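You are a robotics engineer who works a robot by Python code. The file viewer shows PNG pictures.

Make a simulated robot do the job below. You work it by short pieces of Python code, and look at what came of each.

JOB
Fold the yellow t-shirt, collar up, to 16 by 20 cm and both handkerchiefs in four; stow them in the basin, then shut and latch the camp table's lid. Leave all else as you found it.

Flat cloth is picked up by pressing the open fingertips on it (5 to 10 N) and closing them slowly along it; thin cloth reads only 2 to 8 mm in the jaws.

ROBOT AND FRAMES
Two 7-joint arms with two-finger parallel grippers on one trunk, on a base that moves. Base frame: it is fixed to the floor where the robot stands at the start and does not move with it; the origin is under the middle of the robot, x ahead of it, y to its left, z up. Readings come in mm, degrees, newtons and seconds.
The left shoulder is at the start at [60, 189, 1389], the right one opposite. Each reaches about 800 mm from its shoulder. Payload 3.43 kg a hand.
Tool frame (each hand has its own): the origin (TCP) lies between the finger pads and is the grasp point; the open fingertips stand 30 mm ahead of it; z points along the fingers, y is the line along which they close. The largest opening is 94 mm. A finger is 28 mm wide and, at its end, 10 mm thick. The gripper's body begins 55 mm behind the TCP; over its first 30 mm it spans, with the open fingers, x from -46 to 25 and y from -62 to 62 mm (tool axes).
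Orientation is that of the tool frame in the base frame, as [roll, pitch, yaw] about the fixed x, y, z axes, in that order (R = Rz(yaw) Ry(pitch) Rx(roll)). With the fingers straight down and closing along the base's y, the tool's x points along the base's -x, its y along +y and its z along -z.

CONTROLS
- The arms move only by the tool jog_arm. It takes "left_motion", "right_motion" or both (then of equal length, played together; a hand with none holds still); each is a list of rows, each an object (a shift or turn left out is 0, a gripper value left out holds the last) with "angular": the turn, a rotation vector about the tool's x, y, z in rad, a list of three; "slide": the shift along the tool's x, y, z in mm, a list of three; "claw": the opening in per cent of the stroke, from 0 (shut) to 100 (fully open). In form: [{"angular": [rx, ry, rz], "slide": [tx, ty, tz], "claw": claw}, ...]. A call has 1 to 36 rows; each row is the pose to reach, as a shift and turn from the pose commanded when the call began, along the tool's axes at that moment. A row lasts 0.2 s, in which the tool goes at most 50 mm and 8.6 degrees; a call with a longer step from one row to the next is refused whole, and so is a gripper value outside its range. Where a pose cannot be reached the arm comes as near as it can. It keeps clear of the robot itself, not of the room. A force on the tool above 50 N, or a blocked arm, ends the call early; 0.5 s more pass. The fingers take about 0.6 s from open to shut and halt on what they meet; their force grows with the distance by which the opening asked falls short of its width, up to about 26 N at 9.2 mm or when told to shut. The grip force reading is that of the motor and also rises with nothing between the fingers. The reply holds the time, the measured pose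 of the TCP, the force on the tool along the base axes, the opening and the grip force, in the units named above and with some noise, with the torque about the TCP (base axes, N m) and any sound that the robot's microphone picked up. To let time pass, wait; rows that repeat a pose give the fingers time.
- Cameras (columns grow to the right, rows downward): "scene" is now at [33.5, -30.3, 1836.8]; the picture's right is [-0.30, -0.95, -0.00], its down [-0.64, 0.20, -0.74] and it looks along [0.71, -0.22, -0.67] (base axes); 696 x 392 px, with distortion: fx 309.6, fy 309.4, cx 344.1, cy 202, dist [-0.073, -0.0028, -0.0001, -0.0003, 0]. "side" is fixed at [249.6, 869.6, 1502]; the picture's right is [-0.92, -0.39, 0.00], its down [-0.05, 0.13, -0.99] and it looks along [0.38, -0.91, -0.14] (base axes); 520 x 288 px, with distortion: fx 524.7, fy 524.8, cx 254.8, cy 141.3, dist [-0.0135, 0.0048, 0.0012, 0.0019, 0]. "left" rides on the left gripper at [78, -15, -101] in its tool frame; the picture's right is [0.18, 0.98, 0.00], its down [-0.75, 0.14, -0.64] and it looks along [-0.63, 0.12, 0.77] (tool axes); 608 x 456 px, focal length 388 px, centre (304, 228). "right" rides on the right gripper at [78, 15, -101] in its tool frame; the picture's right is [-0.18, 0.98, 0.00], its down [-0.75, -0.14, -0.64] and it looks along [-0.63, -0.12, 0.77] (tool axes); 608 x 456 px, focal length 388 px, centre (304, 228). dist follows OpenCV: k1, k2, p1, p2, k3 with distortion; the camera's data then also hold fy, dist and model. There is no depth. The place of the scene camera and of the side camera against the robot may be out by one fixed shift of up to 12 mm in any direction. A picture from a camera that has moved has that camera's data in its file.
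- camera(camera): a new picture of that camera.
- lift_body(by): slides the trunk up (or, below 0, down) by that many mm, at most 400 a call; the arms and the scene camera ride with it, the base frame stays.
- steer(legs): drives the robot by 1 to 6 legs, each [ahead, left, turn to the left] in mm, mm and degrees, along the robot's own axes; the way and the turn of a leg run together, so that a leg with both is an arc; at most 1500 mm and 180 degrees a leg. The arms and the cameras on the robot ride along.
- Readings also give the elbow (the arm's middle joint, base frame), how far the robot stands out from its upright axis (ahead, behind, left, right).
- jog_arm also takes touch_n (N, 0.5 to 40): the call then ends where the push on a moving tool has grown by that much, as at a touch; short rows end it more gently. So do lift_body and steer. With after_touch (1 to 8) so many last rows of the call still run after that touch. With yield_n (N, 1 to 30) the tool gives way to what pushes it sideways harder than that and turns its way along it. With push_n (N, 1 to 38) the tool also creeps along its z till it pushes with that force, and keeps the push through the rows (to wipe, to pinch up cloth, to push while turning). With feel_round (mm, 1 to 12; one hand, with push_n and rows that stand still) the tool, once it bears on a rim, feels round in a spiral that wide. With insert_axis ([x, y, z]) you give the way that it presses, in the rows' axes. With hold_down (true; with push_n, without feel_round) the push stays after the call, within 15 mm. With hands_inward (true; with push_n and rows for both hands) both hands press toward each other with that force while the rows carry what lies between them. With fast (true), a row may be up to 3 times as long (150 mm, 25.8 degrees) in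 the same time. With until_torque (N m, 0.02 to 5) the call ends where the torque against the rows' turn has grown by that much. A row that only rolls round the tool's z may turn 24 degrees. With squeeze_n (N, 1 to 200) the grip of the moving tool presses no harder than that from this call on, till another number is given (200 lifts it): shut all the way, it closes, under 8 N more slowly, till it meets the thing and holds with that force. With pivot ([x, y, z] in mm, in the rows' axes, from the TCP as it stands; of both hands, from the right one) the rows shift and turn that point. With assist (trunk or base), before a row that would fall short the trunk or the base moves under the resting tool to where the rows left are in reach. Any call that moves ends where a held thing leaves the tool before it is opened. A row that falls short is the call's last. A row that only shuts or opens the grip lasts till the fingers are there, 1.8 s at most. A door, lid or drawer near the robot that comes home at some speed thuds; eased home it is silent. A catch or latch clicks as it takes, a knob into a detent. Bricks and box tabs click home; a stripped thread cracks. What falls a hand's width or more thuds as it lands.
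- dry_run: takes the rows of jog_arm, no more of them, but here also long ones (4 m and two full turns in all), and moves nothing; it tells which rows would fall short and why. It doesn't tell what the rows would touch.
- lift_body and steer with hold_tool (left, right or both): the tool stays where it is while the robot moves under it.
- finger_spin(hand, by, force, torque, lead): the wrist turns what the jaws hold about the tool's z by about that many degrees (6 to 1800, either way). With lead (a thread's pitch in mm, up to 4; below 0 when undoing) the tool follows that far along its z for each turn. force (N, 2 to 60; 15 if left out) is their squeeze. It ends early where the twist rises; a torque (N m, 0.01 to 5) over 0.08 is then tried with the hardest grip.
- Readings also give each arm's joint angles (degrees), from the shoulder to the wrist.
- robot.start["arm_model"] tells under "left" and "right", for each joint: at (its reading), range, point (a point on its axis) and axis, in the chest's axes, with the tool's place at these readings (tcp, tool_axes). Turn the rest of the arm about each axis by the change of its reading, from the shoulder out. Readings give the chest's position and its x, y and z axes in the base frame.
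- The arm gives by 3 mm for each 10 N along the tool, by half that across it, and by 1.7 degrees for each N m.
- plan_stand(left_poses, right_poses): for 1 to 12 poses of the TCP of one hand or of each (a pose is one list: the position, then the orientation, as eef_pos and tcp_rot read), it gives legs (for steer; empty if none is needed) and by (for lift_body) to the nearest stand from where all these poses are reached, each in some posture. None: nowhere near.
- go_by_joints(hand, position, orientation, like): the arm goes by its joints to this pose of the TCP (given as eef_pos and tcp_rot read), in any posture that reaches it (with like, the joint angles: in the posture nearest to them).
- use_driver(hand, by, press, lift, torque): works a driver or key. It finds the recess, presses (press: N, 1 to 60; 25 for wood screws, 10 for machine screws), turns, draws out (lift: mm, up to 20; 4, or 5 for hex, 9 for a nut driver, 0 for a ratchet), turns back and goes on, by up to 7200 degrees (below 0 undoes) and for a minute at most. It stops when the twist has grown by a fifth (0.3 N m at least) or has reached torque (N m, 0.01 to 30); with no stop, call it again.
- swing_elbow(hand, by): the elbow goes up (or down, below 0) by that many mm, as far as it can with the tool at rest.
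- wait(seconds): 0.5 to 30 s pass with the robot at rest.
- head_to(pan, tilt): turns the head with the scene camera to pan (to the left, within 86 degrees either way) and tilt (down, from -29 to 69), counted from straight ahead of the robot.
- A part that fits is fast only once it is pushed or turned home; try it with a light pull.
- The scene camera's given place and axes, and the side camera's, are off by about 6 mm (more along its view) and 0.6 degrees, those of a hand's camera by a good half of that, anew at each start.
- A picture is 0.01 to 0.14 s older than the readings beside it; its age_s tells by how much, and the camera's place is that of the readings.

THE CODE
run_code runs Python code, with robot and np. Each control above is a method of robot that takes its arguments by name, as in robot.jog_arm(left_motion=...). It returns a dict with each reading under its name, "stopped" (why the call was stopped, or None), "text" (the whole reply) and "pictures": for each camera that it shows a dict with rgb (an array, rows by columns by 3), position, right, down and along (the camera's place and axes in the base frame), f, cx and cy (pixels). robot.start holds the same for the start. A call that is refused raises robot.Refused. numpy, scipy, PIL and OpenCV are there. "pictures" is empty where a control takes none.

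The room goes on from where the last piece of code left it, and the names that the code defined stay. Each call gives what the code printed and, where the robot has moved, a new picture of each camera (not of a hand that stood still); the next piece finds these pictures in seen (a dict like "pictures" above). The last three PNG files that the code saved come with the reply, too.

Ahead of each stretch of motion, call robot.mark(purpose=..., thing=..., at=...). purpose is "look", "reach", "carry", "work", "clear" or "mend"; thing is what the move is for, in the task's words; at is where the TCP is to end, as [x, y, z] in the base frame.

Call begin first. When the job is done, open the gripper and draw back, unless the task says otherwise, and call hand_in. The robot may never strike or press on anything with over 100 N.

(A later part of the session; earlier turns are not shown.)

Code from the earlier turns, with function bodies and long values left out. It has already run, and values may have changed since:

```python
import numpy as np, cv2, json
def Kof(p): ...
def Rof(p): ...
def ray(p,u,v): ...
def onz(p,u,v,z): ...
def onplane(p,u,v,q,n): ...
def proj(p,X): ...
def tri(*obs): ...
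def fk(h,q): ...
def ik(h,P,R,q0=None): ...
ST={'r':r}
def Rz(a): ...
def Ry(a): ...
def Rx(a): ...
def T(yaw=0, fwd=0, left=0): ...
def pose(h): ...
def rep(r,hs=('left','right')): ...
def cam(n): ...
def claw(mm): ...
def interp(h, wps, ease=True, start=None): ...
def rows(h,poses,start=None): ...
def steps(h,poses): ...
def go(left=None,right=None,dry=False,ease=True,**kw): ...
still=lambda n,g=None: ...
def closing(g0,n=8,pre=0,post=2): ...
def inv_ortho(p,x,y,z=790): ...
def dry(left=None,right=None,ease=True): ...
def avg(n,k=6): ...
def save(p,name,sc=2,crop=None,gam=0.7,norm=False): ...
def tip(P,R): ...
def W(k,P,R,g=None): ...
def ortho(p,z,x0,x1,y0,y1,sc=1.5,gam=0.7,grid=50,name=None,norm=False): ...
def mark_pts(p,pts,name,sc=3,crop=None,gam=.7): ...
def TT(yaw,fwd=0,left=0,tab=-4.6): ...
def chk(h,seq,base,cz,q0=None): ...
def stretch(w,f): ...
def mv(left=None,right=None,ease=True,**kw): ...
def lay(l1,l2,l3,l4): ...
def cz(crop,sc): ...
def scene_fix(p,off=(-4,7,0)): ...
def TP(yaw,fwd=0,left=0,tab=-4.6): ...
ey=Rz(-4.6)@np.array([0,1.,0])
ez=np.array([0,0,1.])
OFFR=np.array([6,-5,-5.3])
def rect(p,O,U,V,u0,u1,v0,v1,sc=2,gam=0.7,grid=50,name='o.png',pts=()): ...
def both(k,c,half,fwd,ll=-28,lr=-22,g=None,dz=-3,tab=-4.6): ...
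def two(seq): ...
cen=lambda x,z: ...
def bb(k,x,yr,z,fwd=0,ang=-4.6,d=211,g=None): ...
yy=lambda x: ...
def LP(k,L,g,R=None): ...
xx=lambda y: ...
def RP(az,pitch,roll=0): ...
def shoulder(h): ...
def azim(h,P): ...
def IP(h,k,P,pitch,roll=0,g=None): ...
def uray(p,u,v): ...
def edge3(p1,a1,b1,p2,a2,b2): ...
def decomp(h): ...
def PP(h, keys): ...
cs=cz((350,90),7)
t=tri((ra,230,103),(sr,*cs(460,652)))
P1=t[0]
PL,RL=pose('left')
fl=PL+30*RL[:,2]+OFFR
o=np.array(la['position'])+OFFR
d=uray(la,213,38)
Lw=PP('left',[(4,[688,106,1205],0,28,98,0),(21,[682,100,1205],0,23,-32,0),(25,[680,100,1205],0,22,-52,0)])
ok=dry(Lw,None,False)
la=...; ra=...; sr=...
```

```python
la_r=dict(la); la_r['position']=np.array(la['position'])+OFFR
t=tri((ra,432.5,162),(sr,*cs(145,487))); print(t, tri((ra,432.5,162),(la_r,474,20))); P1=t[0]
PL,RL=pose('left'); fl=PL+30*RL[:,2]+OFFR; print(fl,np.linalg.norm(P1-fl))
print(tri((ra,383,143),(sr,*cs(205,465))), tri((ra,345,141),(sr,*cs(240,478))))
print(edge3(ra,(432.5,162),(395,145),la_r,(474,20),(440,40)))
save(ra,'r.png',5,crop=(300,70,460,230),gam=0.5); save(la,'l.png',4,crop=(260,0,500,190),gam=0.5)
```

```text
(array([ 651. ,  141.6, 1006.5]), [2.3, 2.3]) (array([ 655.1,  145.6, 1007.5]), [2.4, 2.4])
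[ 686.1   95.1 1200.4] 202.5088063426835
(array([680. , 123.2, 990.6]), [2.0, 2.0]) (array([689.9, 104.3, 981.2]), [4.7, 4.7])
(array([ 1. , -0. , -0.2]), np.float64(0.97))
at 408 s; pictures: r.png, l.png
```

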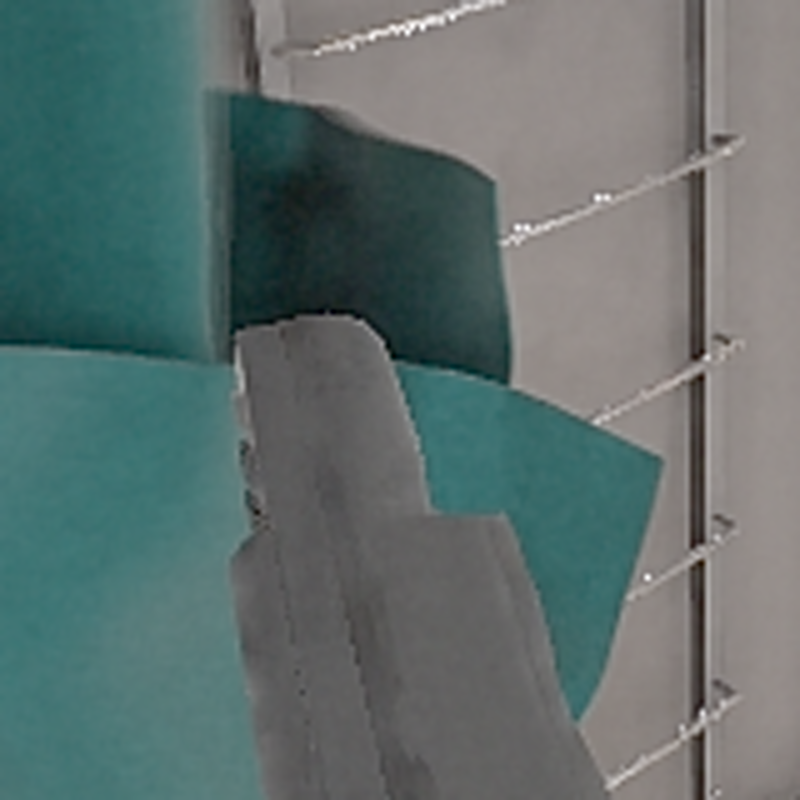

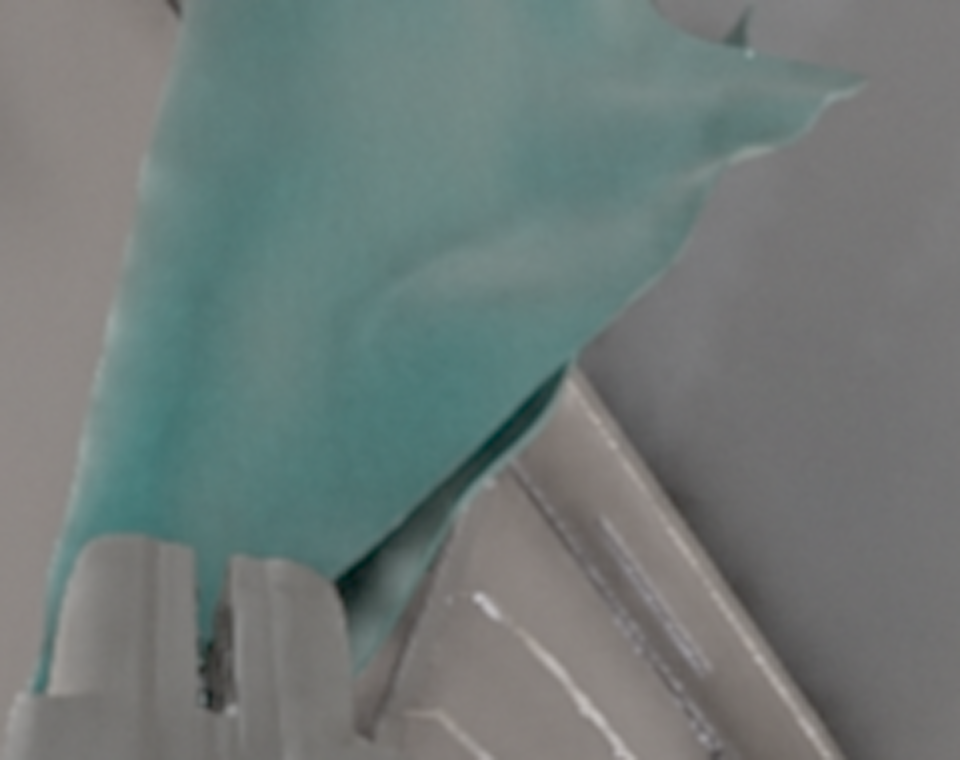

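```python
Lw=PP('left',[(10,[694,80,1205],0,24,-104,0)])
Pp=np.array([700,75,1200.])+Rz(50)@(np.array([653,143,1007.])-fl); print(Pp)
Rg=RP(26,82)
Rw=[W(10,Pp-52*Rg[:,2]+[0,0,6],Rg,34)]
ok=dry(Lw,Rw,False); print(ok)
if ok:
    robot.mark(purpose='reach',thing='teal handkerchief',at=[float(v) for v in Pp])
    r=go(Lw,Rw,ease=False); robot.wait(seconds=1.2)
    ra=avg('right',5); sr=scene_fix(avg('scene',8),(3,4,-5)); la=avg('left',4)
    save(ra,'r.png',2,gam=0.55); save(sr,'s.png',7,crop=(350,90,500,240),gam=0.5)
    print(proj(ra,Pp),(proj(sr,Pp)-[350,90])*7)
```

```text
[ 642.    80.4 1006.6]
True
t 411.3 stopped None base [139.5, 56.4, -0.0] chestz 1227.9
  left [682.2, 84.1, 1232.1] [-157.0, -5.5, -95.6] F [-0.2, 0.5, 0.2] gap 1.9 13.3 q [-18.3, 19.0, 11.5, 83.1, 0.0, 42.7, 104.0]
  right [569.2, 45.4, 1024.3] [177.1, 81.7, -156.5] F [0.5, 0.0, -0.4] gap 34.1 0.1 q [-25.4, 18.7, 77.4, 90.8, -1.2, -88.8, 0.3]
  >> left joints allow a turn about the tool's z of: [270.0, -70.0]
  >> right joints allow a turn about the tool's z of: [170.0, -170.0]
  >> stops so far: 1, the hardest at 53 N
[[300.7 100.8]] [[296.4 540.9]]
at 413 s; pictures: scene, right, left, side, r.png, s.png
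```

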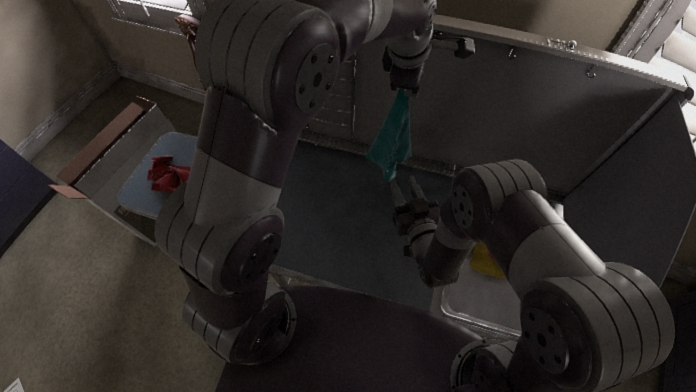

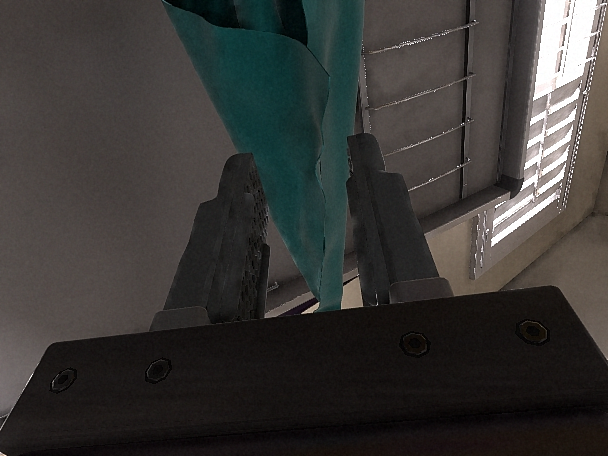

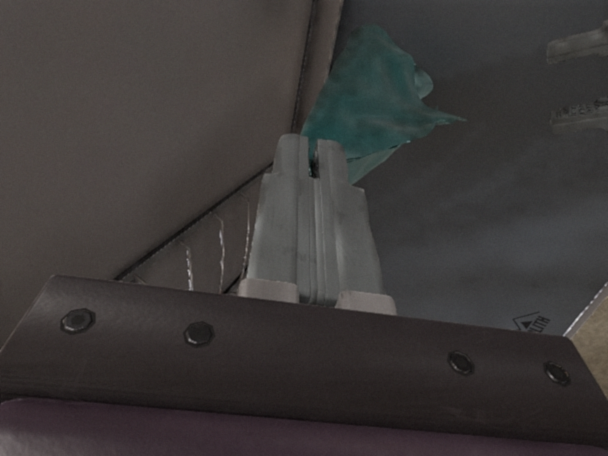

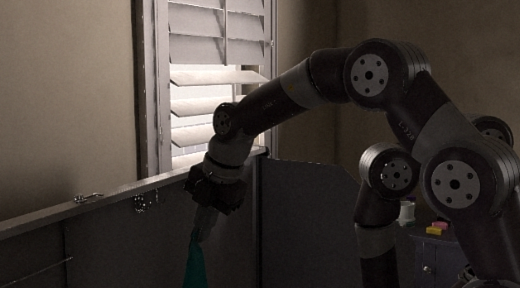

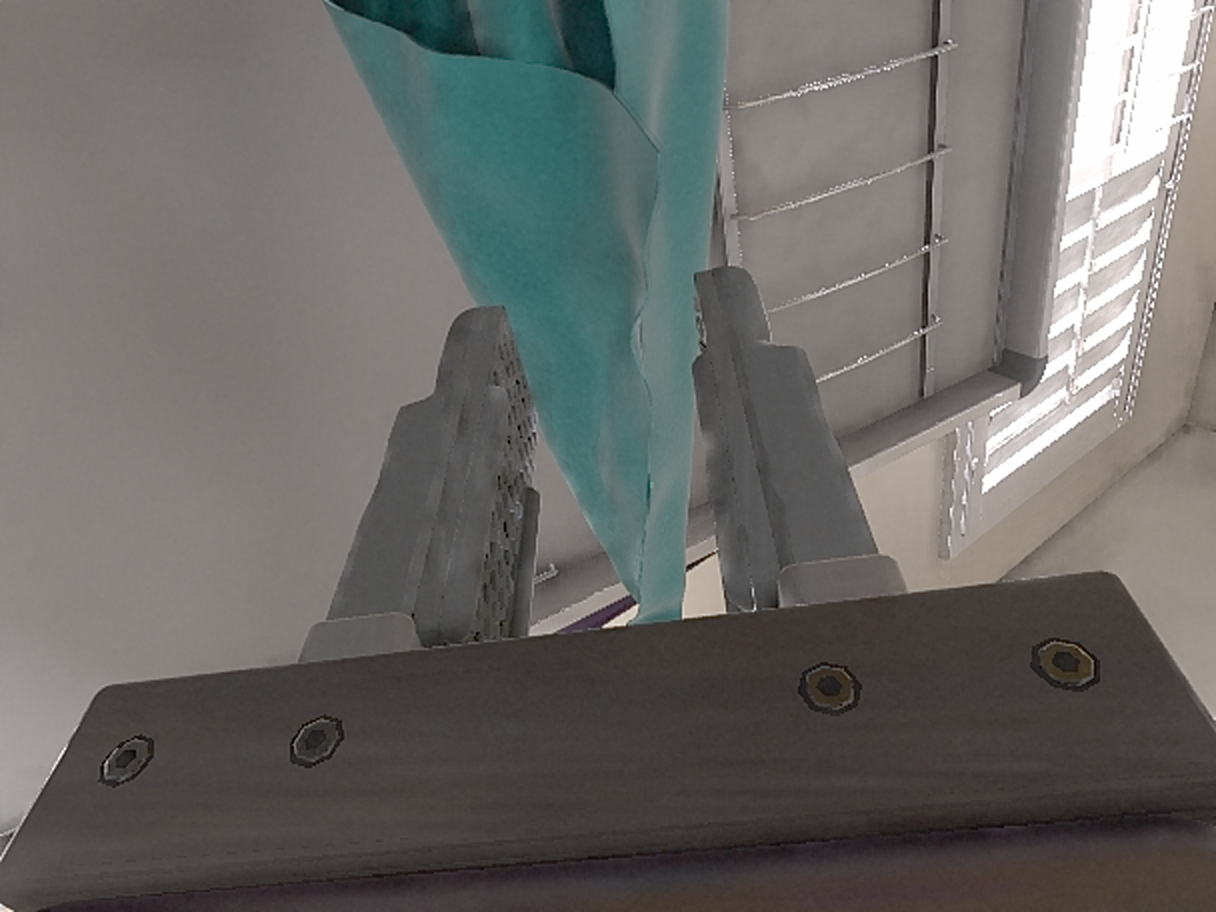

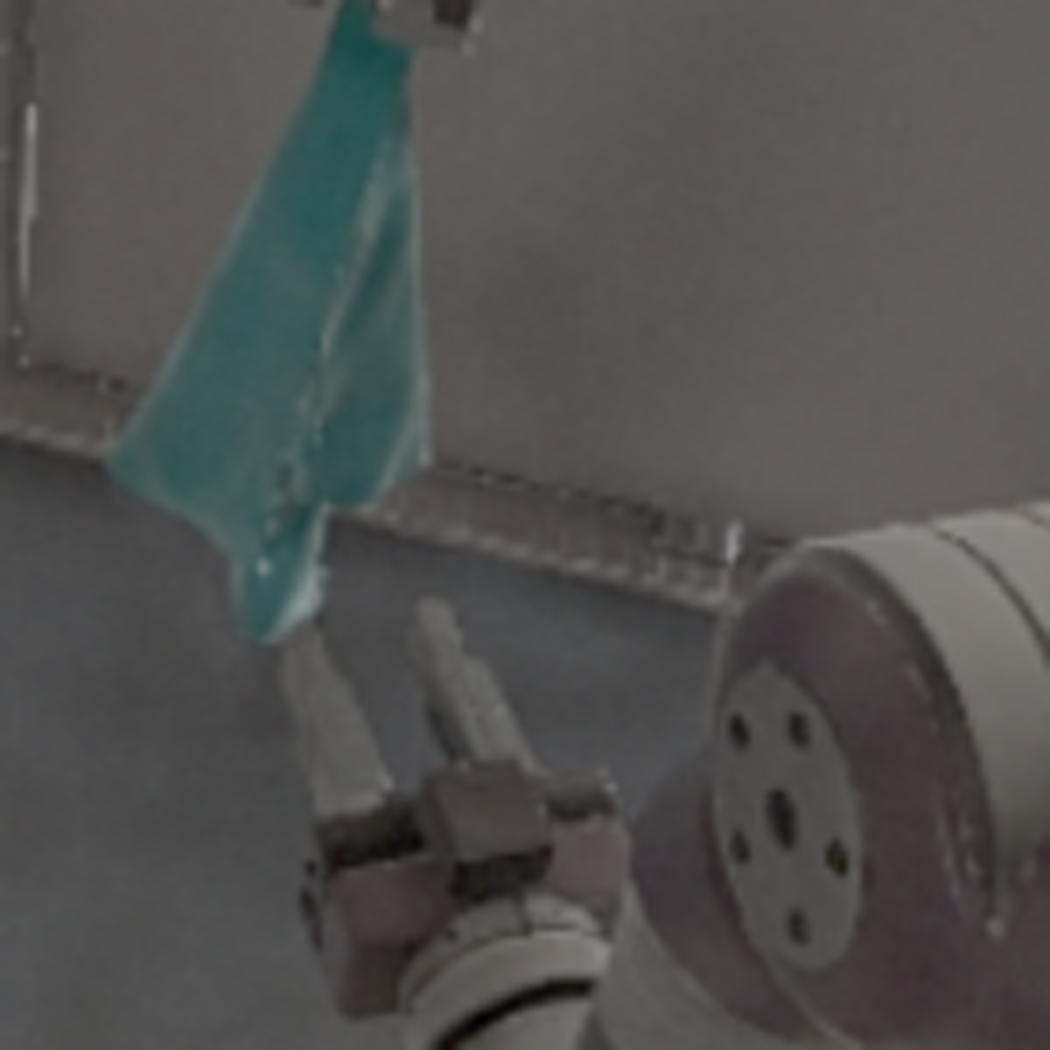

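```python
la_r=dict(la); la_r['position']=np.array(la['position'])+OFFR
t=tri((ra,329.5,76.5),(la_r,467,120.5)); print(t,tri((ra,329.5,76.5),(sr,*cs(263,570)))); P1=t[0]
# keep the right camera's own ray, take the depth from the triangulation
o=np.array(ra['position']); d=uray(ra,329.5,76.5); P1=o+d*((P1-o)@d); print(P1)
Rg=RP(25,82)
F=P1-6*Rg[:,0]+17*Rg[:,2]
ra0=ra
r=mv(None,[W(5,F-30*Rg[:,2],Rg,30),W(9,F,Rg,26)])
ra=avg('right',5); save(ra,'r.png',3.5,crop=(180,20,440,260),gam=0.5); print(proj(ra,P1))
```

```text
(array([636.4,  93.1, 997.9]), [1.7, 1.7]) (array([632.9,  92.1, 997.9]), [1.0, 1.0])
[635.6  94.5 998.2]
t 415.1 stopped None base [139.5, 56.4, -0.0] chestz 1227.9
  right [624.8, 88.8, 1006.5] [-179.6, 82.4, -154.6] F [0.6, 0.0, -0.3] gap 25.1 0.0 q [-29.7, 29.8, 70.6, 77.1, 4.7, -79.9, -0.3]
  >> right joints allow a turn about the tool's z of: [170.0, -170.0]
  >> stops so far: 1, the hardest at 53 N
[[303.9 176. ]]
at 415 s; pictures: scene, right, side, r.png
```

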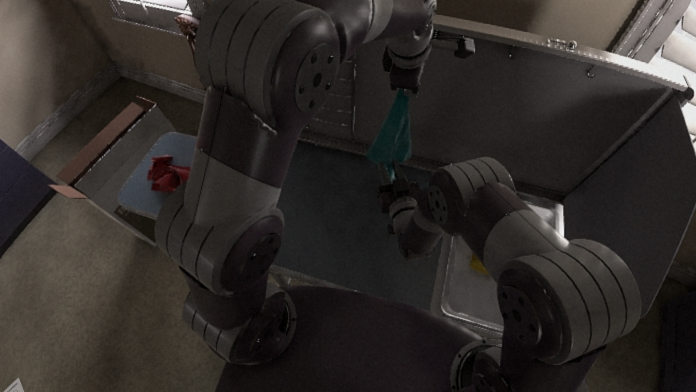

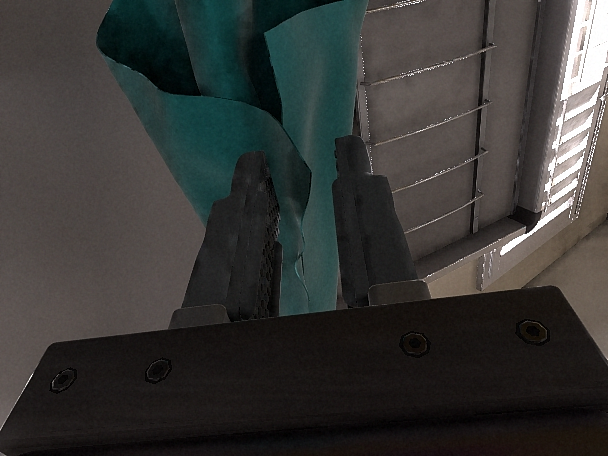

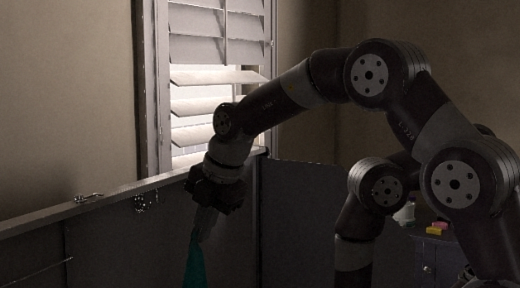

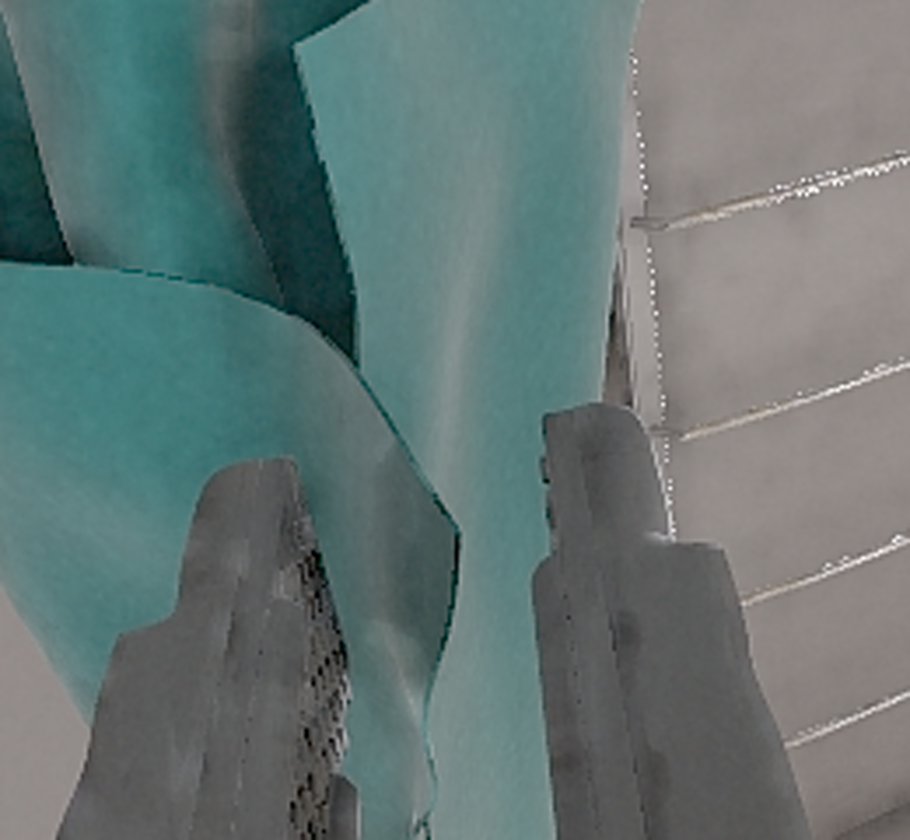

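```python
PR,RR=pose('right'); fr=PR+30*RR[:,2]
print(ST['r']['time_s'],ST['r']['right_finger_gap'],ST['r']['left_finger_gap'])
t=tri((ra0,329.5,76.5),(ra,311,171.5)); print(np.round(RR.T@(t[0]-fr),1),t[1])
t2=tri((ra0,307,45),(ra,266,111)); print(np.round(RR.T@(t2[0]-fr),1),t2[1])
r=rep(robot.jog_arm(right_motion=closing(26,4,0,3),squeeze_n=14),['right'])
ra=avg('right',4); save(ra,'r.png',3.5,crop=(180,20,440,260),gam=0.5)
```

```text
415.1 25.1 1.9
[ 3.5  1.7 -8.9] [1.0, 1.0]
[17.2 -9.8 13.4] [3.2, 3.2]
t 417.5 stopped None base [139.5, 56.4, -0.0] chestz 1227.9
  right [625.0, 89.3, 1006.9] [179.9, 82.1, -155.0] F [0.5, -0.5, 0.0] gap 1.9 15.4 q [-29.8, 29.6, 70.5, 77.3, 4.7, -79.5, -0.2]
  >> right joints allow a turn about the tool's z of: [170.0, -170.0]
  >> stops so far: 1, the hardest at 53 N
at 418 s; pictures: scene, right, side, r.png
```

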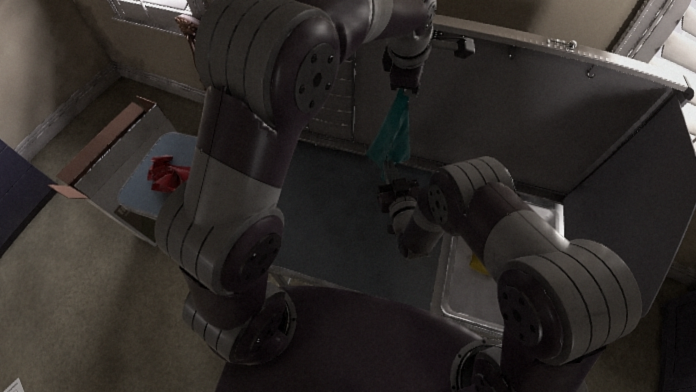

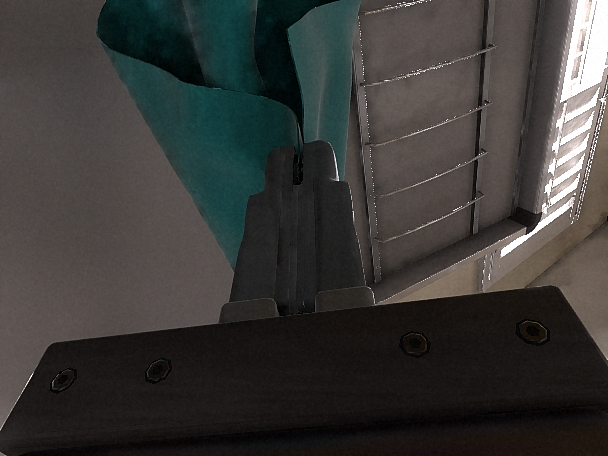

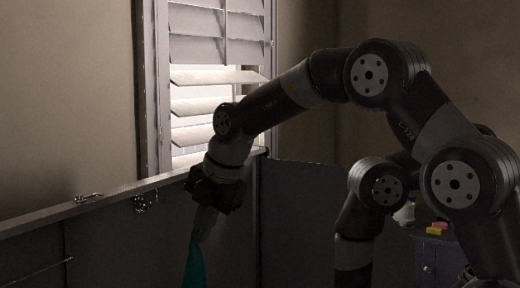

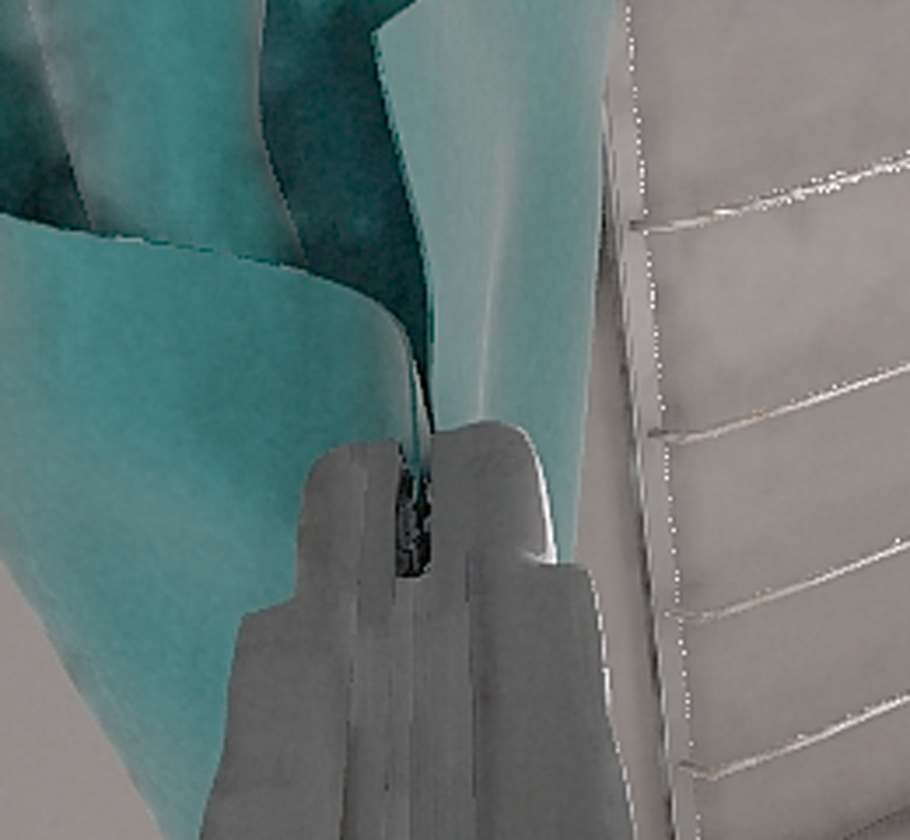

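```python
Lw=PP('left',[(9,[670,85,1205],0,22,-50,0),(18,[595,95,1178],0,18,8,0),(29,[455,100,1088],12,6,74,0)])
Rw=PP('right',[(9,[625,20,1035],0,62,-20,0),(18,[555,-70,1075],0,35,-55,0),(29,[442,-142,1080],0,5,-88,0)])
d_=[np.linalg.norm((a[1]+30*a[2][:,2])-(b[1]+30*b[2][:,2]-OFFR)) for a,b in zip(Lw,Rw)]; print(np.round(d_))
ok=dry(Lw,Rw,False); print(ok)
if ok:
    robot.mark(purpose='work',thing='teal handkerchief',at=[float(v) for v in Lw[-1][1]])
    r=go(Lw,Rw,ease=False); robot.wait(seconds=0.7)
    sa=scene_fix(avg('scene',8),(-3,9,0))
    PL,RL=pose('left');PR,RR=pose('right')
    fl=PL+30*RL[:,2]; fr=PR+30*RR[:,2]-OFFR
    print(fl,fr,np.linalg.norm(fl-fr))
    rect(sa,(fl+fr)/2,-ey,-ez,-200,200,-80,330,2.0,pts=[fl,fr]);
```

```text
[203. 201. 197. 193. 190. 187. 184. 183. 183. 182. 181. 180. 180. 181. 183. 185. 189. 193. 197. 201. 205. 209. 214. 220. 225. 230. 234. 237. 238.]
True
t 424.0 stopped None base [139.5, 56.4, -0.0] chestz 1231.5
  left [452.1, 100.0, 1116.7] [174.2, 1.9, 88.3] F [0.3, 0.4, 0.1] gap 1.9 12.9 q [-30.5, -4.4, 28.0, 121.1, -2.4, 29.3, -58.9]
  right [437.7, -142.0, 1109.1] [-174.8, 0.1, -94.6] F [0.0, -0.1, -0.1] gap 1.9 14.9 q [1.7, -6.7, 22.1, 135.5, -0.3, 23.9, -86.9]
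  >> left joints allow a turn about the tool's z of: [110.0, -230.0]
  >> right joints allow a turn about the tool's z of: [260.0, -80.0]
  >> stops so far: 1, the hardest at 53 N
[ 455.1   98.9 1086.9] [ 434.4 -137.2 1084.5] 237.00320743803366
at 425 s; pictures: scene, right, left, side, o.png
```

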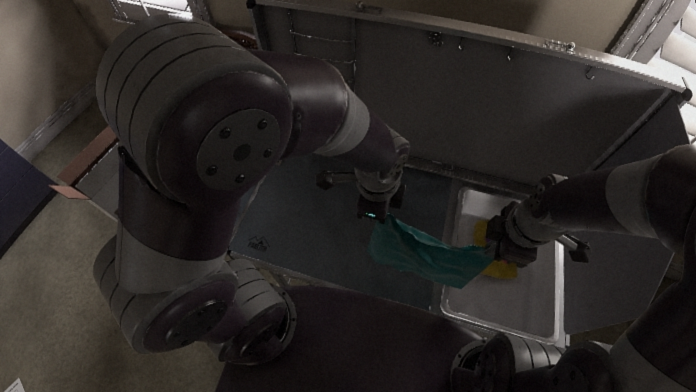

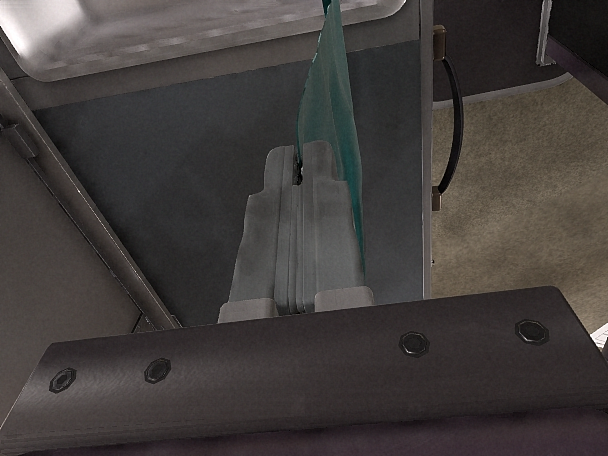

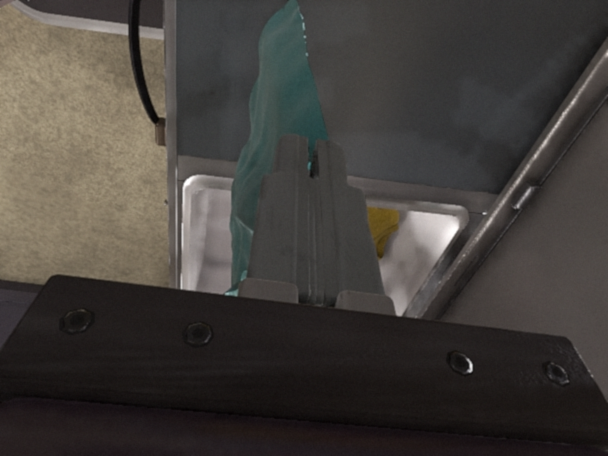

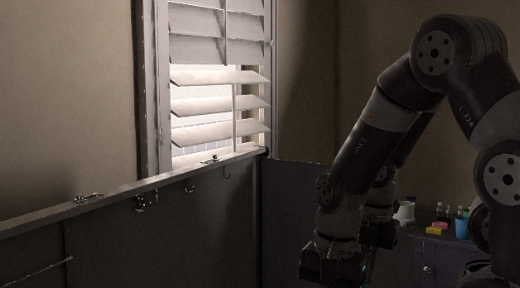

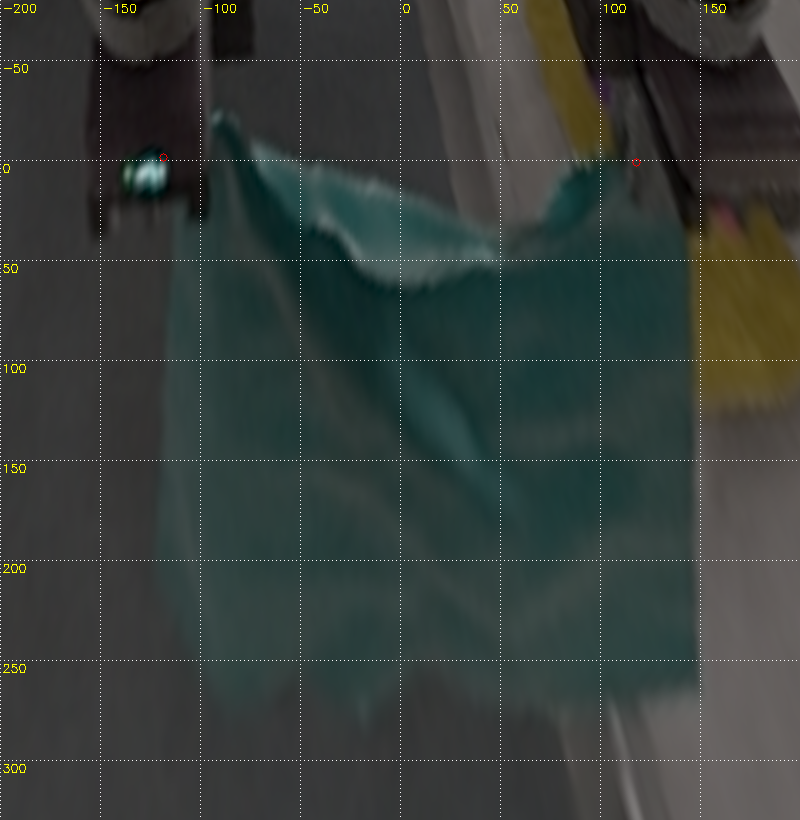

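```python
def hk(k,x,yr,z,d,fwd,ll=10,lr=0,ang=-4.6,g=None,dzr=0):
    # right fingertip at (x,yr) in its own frame, z above the table; left fingertip d mm to its left
    pr=np.array([x,yr,787.2+z+dzr]); e=Rz(ang)@np.array([0,1.,0]); pl=pr-OFFR+d*e-[0,0,dzr]
    return W(k,pl,TP(-90,fwd,ll,ang),g),W(k,pr,TP(90,fwd,lr,ang),g)
ye=lambda x,o=0:-152+o-0.0805*(x-500)
Lw,Rw=two([hk(6,412,ye(412),290,251,4,12,0)])
r=mv(Lw,Rw); robot.wait(seconds=0.7)
sa=scene_fix(avg('scene',8),(-3,9,0))
PL,RL=pose('left');PR,RR=pose('right')
fl=PL+30*RL[:,2]; fr=PR+30*RR[:,2]-OFFR
print(fl,fr,np.linalg.norm(fl-fr))
rect(sa,(fl+fr)/2,-ey,-ez,-200,200,-80,330,2.0,pts=[fl,fr]);
```

```text
t 427.4 stopped None base [139.5, 56.4, -0.0] chestz 1231.5
  left [423.8, 104.7, 1111.5] [175.6, -12.0, 86.4] F [0.4, 0.3, 0.2] gap 1.9 13.0 q [-41.3, -2.7, 28.9, 120.1, -19.5, 39.3, -36.8]
  right [410.1, -143.9, 1107.8] [-175.8, -0.2, -94.6] F [0.0, 0.2, 0.0] gap 1.9 14.6 q [2.2, -10.3, 22.5, 140.1, -1.1, 23.5, -86.7]
  >> left joints allow a turn about the tool's z of: [130.0, -210.0]
  >> right joints allow a turn about the tool's z of: [260.0, -80.0]
  >> stops so far: 1, the hardest at 53 N
[ 426.5  110.8 1082.2] [ 406.3 -139.2 1083.2] 250.7596555750115
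at 428 s; pictures: scene, right, left, side, o.png
```

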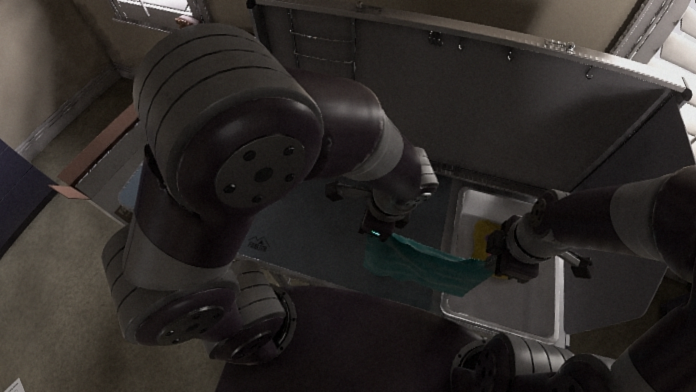

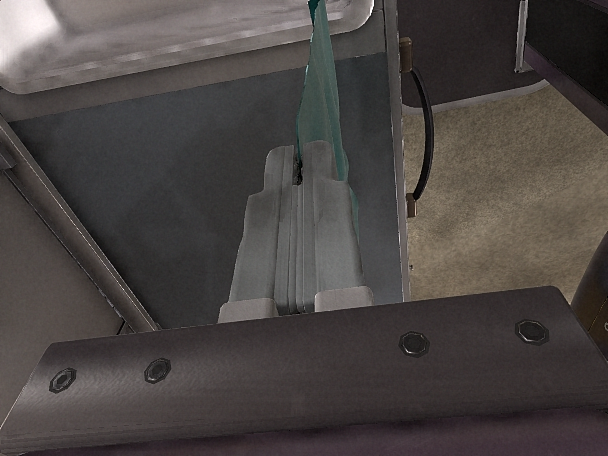

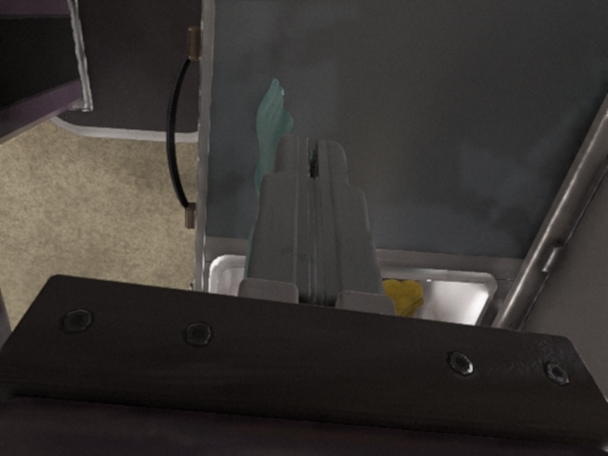

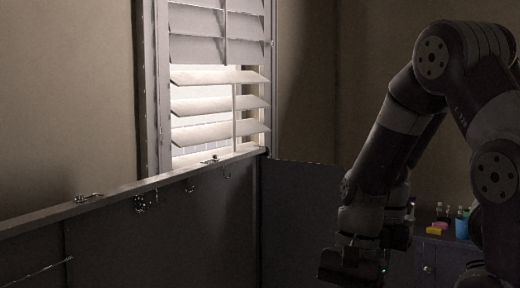

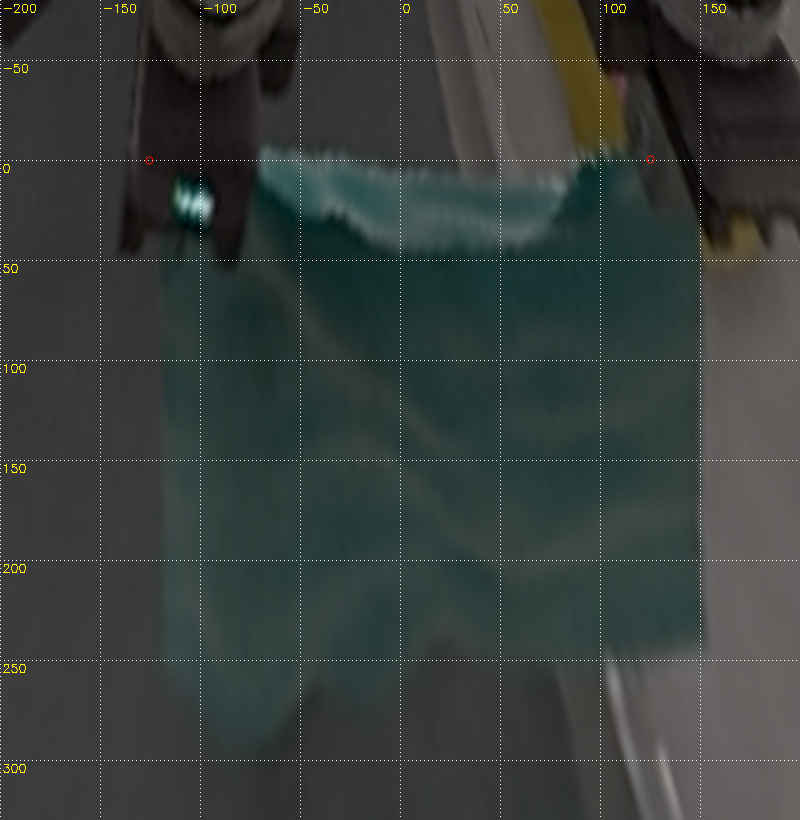

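```python
Lw,Rw=two([hk(3,425,ye(425,-5),266,255,4,12),hk(6,485,ye(485,-5),243,255,4,10),hk(9,550,ye(550,-5),214,255,4,8),hk(16,642,ye(642,-5),128,255,5,6)])
robot.mark(purpose='work',thing='teal handkerchief',at=[float(v) for v in Lw[-1][1]])
r=mv(Lw,Rw)
sa=scene_fix(avg('scene',6),(-3,9,0)); ortho(sa,794,400,760,-230,160,2.2,name='o.png')
la=avg('left',4); ra=avg('right',4)
ortho(la,794,440,700,-120,170,2.2,name='l.png'); ortho(ra,789,440,700,-220,70,2.2,name='r.png');
```

```text
t 432.6 stopped None base [139.5, 56.4, -0.0] chestz 1231.6
  left [654.2, 86.9, 950.1] [175.2, -6.1, 85.6] F [-0.1, 0.5, 0.1] gap 1.9 13.2 q [-22.1, 49.0, 22.4, 72.9, -13.2, 33.5, -61.6]
  right [639.7, -167.6, 944.8] [-175.1, 0.0, -94.6] F [0.0, 0.3, 0.3] gap 1.9 15.3 q [4.2, 43.8, 23.0, 86.7, -0.2, 21.5, -89.6]
  >> left joints allow a turn about the tool's z of: [110.0, -230.0]
  >> right joints allow a turn about the tool's z of: [260.0, -80.0]
  >> stops so far: 1, the hardest at 53 N
at 433 s; pictures: scene, right, left, side, o.png, l.png, r.png
```

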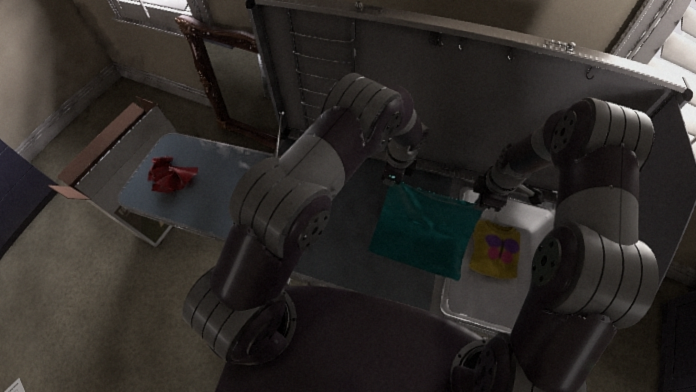

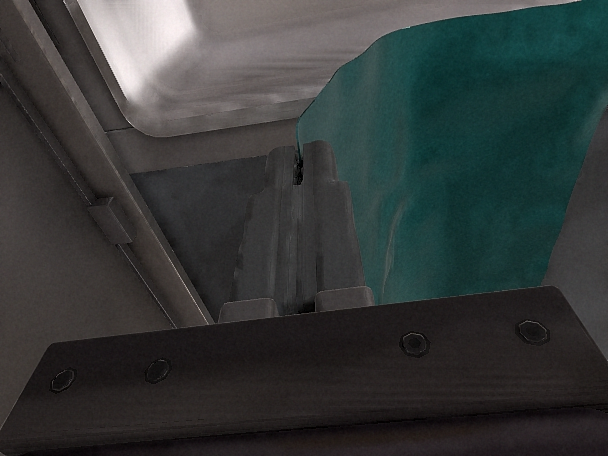

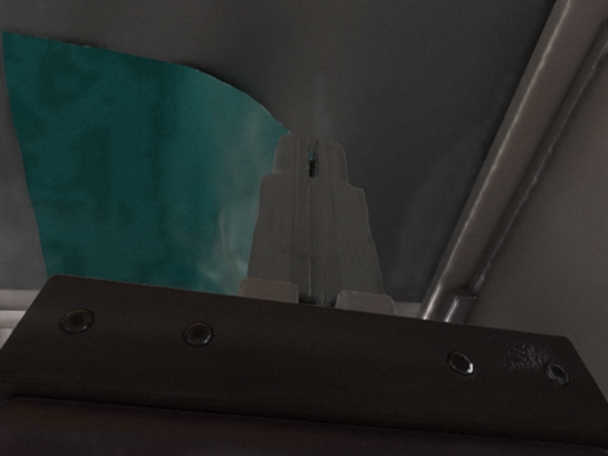

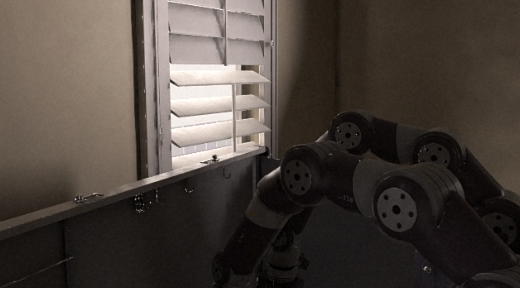

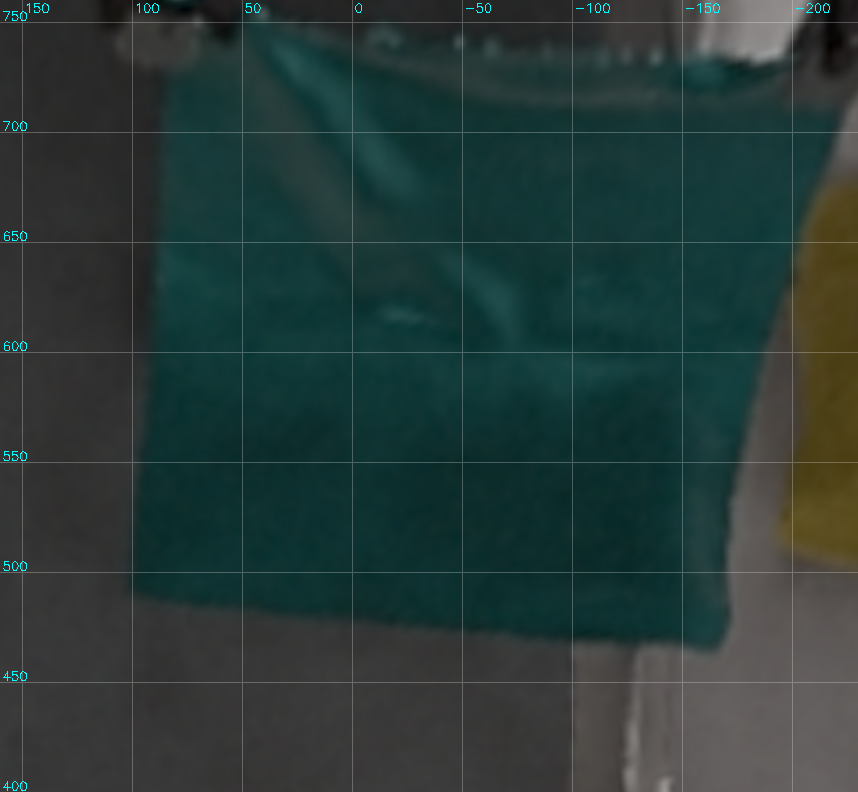

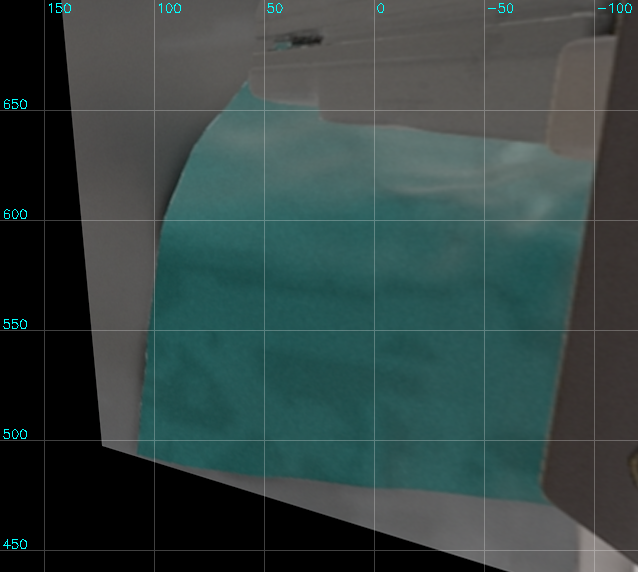

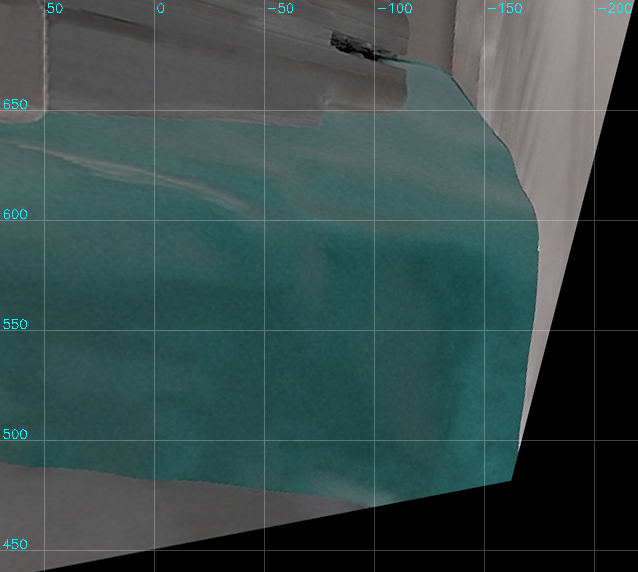

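```python
Lw,Rw=two([hk(4,590,ye(590,-5),114,254,14,5,ang=-5),hk(8,540,ye(540,-5),86,254,26,4,ang=-5.5),hk(13,500,ye(500,-5),48,254,38,4,ang=-6,dzr=3)])
r=mv(Lw,Rw)
la=avg('left',4); ra=avg('right',4)
PL,RL=pose('left');PR,RR=pose('right'); fl=PL+30*RL[:,2]; fr=PR+30*RR[:,2]; print(fl,fr)
ortho(la,794,430,660,-60,170,3,name='l.png'); ortho(ra,797,430,660,-220,10,3,name='r.png');
```

```text
t 435.7 stopped None base [139.5, 56.4, -0.0] chestz 1226.8
  left [502.2, 99.9, 863.3] [141.8, -3.1, 86.8] F [0.3, 0.6, 0.3] gap 1.9 13.1 q [-39.8, 15.9, 93.7, 68.2, -137.6, 36.8, 82.7]
  right [481.4, -154.6, 861.6] [-142.0, 0.2, -96.0] F [0.5, -0.3, -0.1] gap 1.9 14.9 q [2.8, 41.0, 61.3, 105.7, 2.0, -66.1, -88.2]
  >> left joints allow a turn about the tool's z of: [270.0, -90.0]
  >> right joints allow a turn about the tool's z of: [260.0, -80.0]
  >> stops so far: 1, the hardest at 53 N
[520.8 100.1 839.8] [ 499.8 -156.4  838. ]
at 436 s; pictures: scene, right, left, side, l.png, r.png
```

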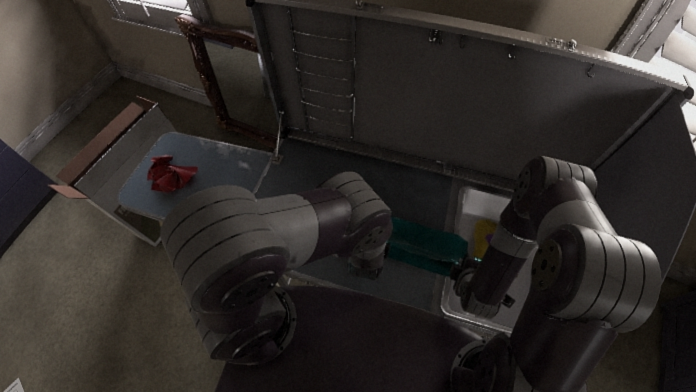

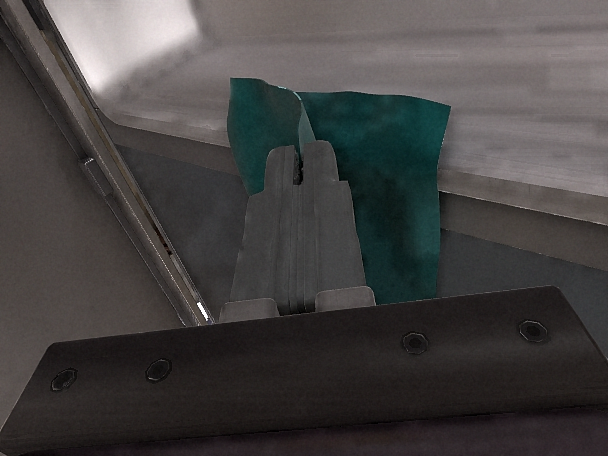

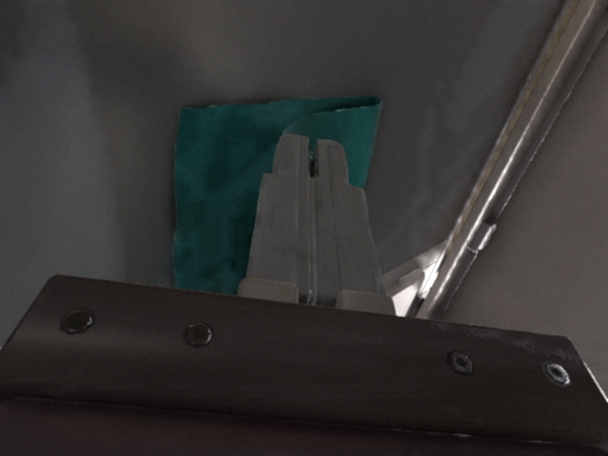

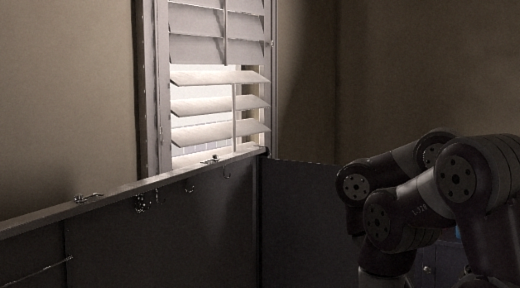

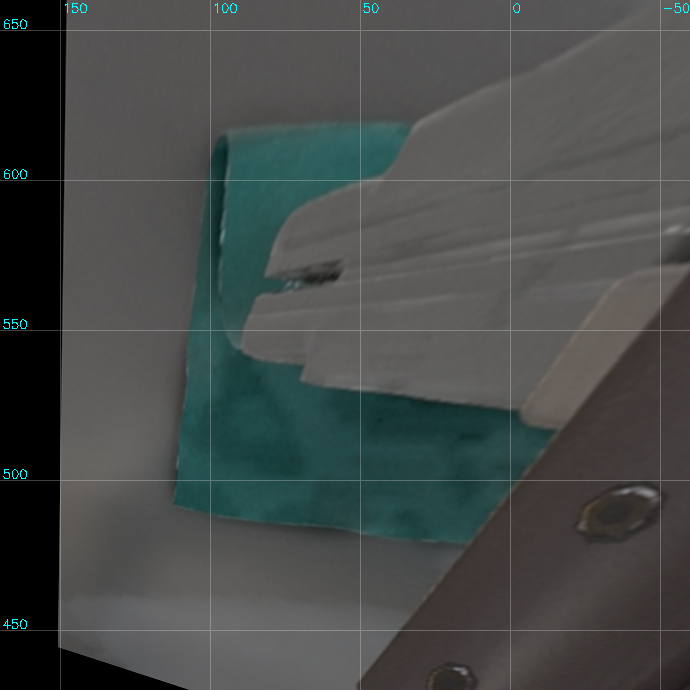

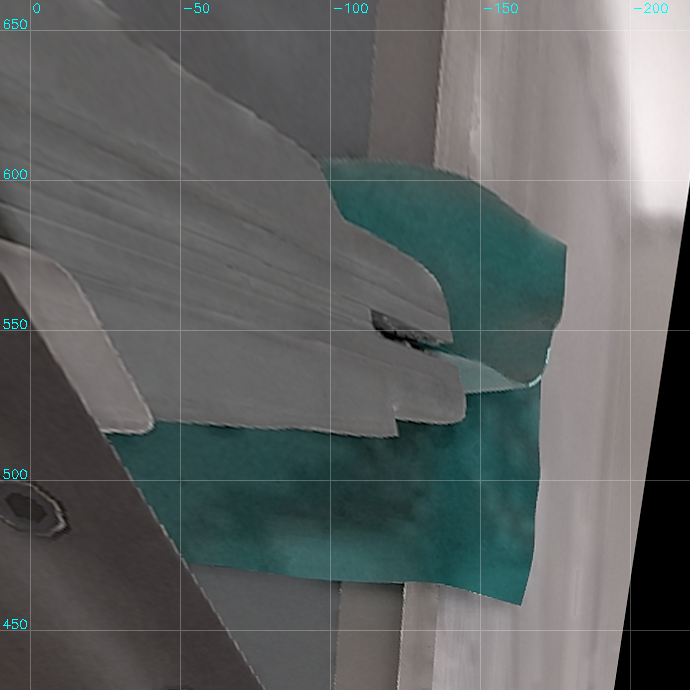

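```python
Lw,Rw=two([hk(6,480,-155,19,255,42,4,ang=-7,dzr=7)])
r=mv(Lw,Rw)
la=avg('left',4); ra=avg('right',4)
PL,RL=pose('left');PR,RR=pose('right'); fl=PL+30*RL[:,2]; fr=PR+30*RR[:,2]; print(fl,fr)
save(la,'l.png',3,crop=(160,20,460,260),gam=0.55); save(ra,'r.png',3,crop=(160,20,460,260),gam=0.55)
```

```text
t 437.2 stopped None base [139.5, 56.4, -0.0] chestz 1225.7
  left [485.5, 103.5, 833.8] [137.9, -3.0, 85.5] F [0.3, 0.5, 0.4] gap 1.9 12.9 q [-43.0, 29.2, 88.9, 69.2, -142.8, 47.9, 92.2]
  right [460.4, -152.3, 835.2] [-138.1, -0.3, -96.8] F [0.6, -0.3, 0.2] gap 1.9 15.4 q [0.5, 48.6, 66.8, 98.9, 4.6, -76.1, -86.7]
  >> left joints allow a turn about the tool's z of: [270.0, -80.0]
  >> right joints allow a turn about the tool's z of: [260.0, -80.0]
  >> stops so far: 1, the hardest at 53 N
[505.6 103.1 811.6] [ 480.3 -154.8  812.9]
at 437 s; pictures: scene, right, left, side, l.png, r.png
```

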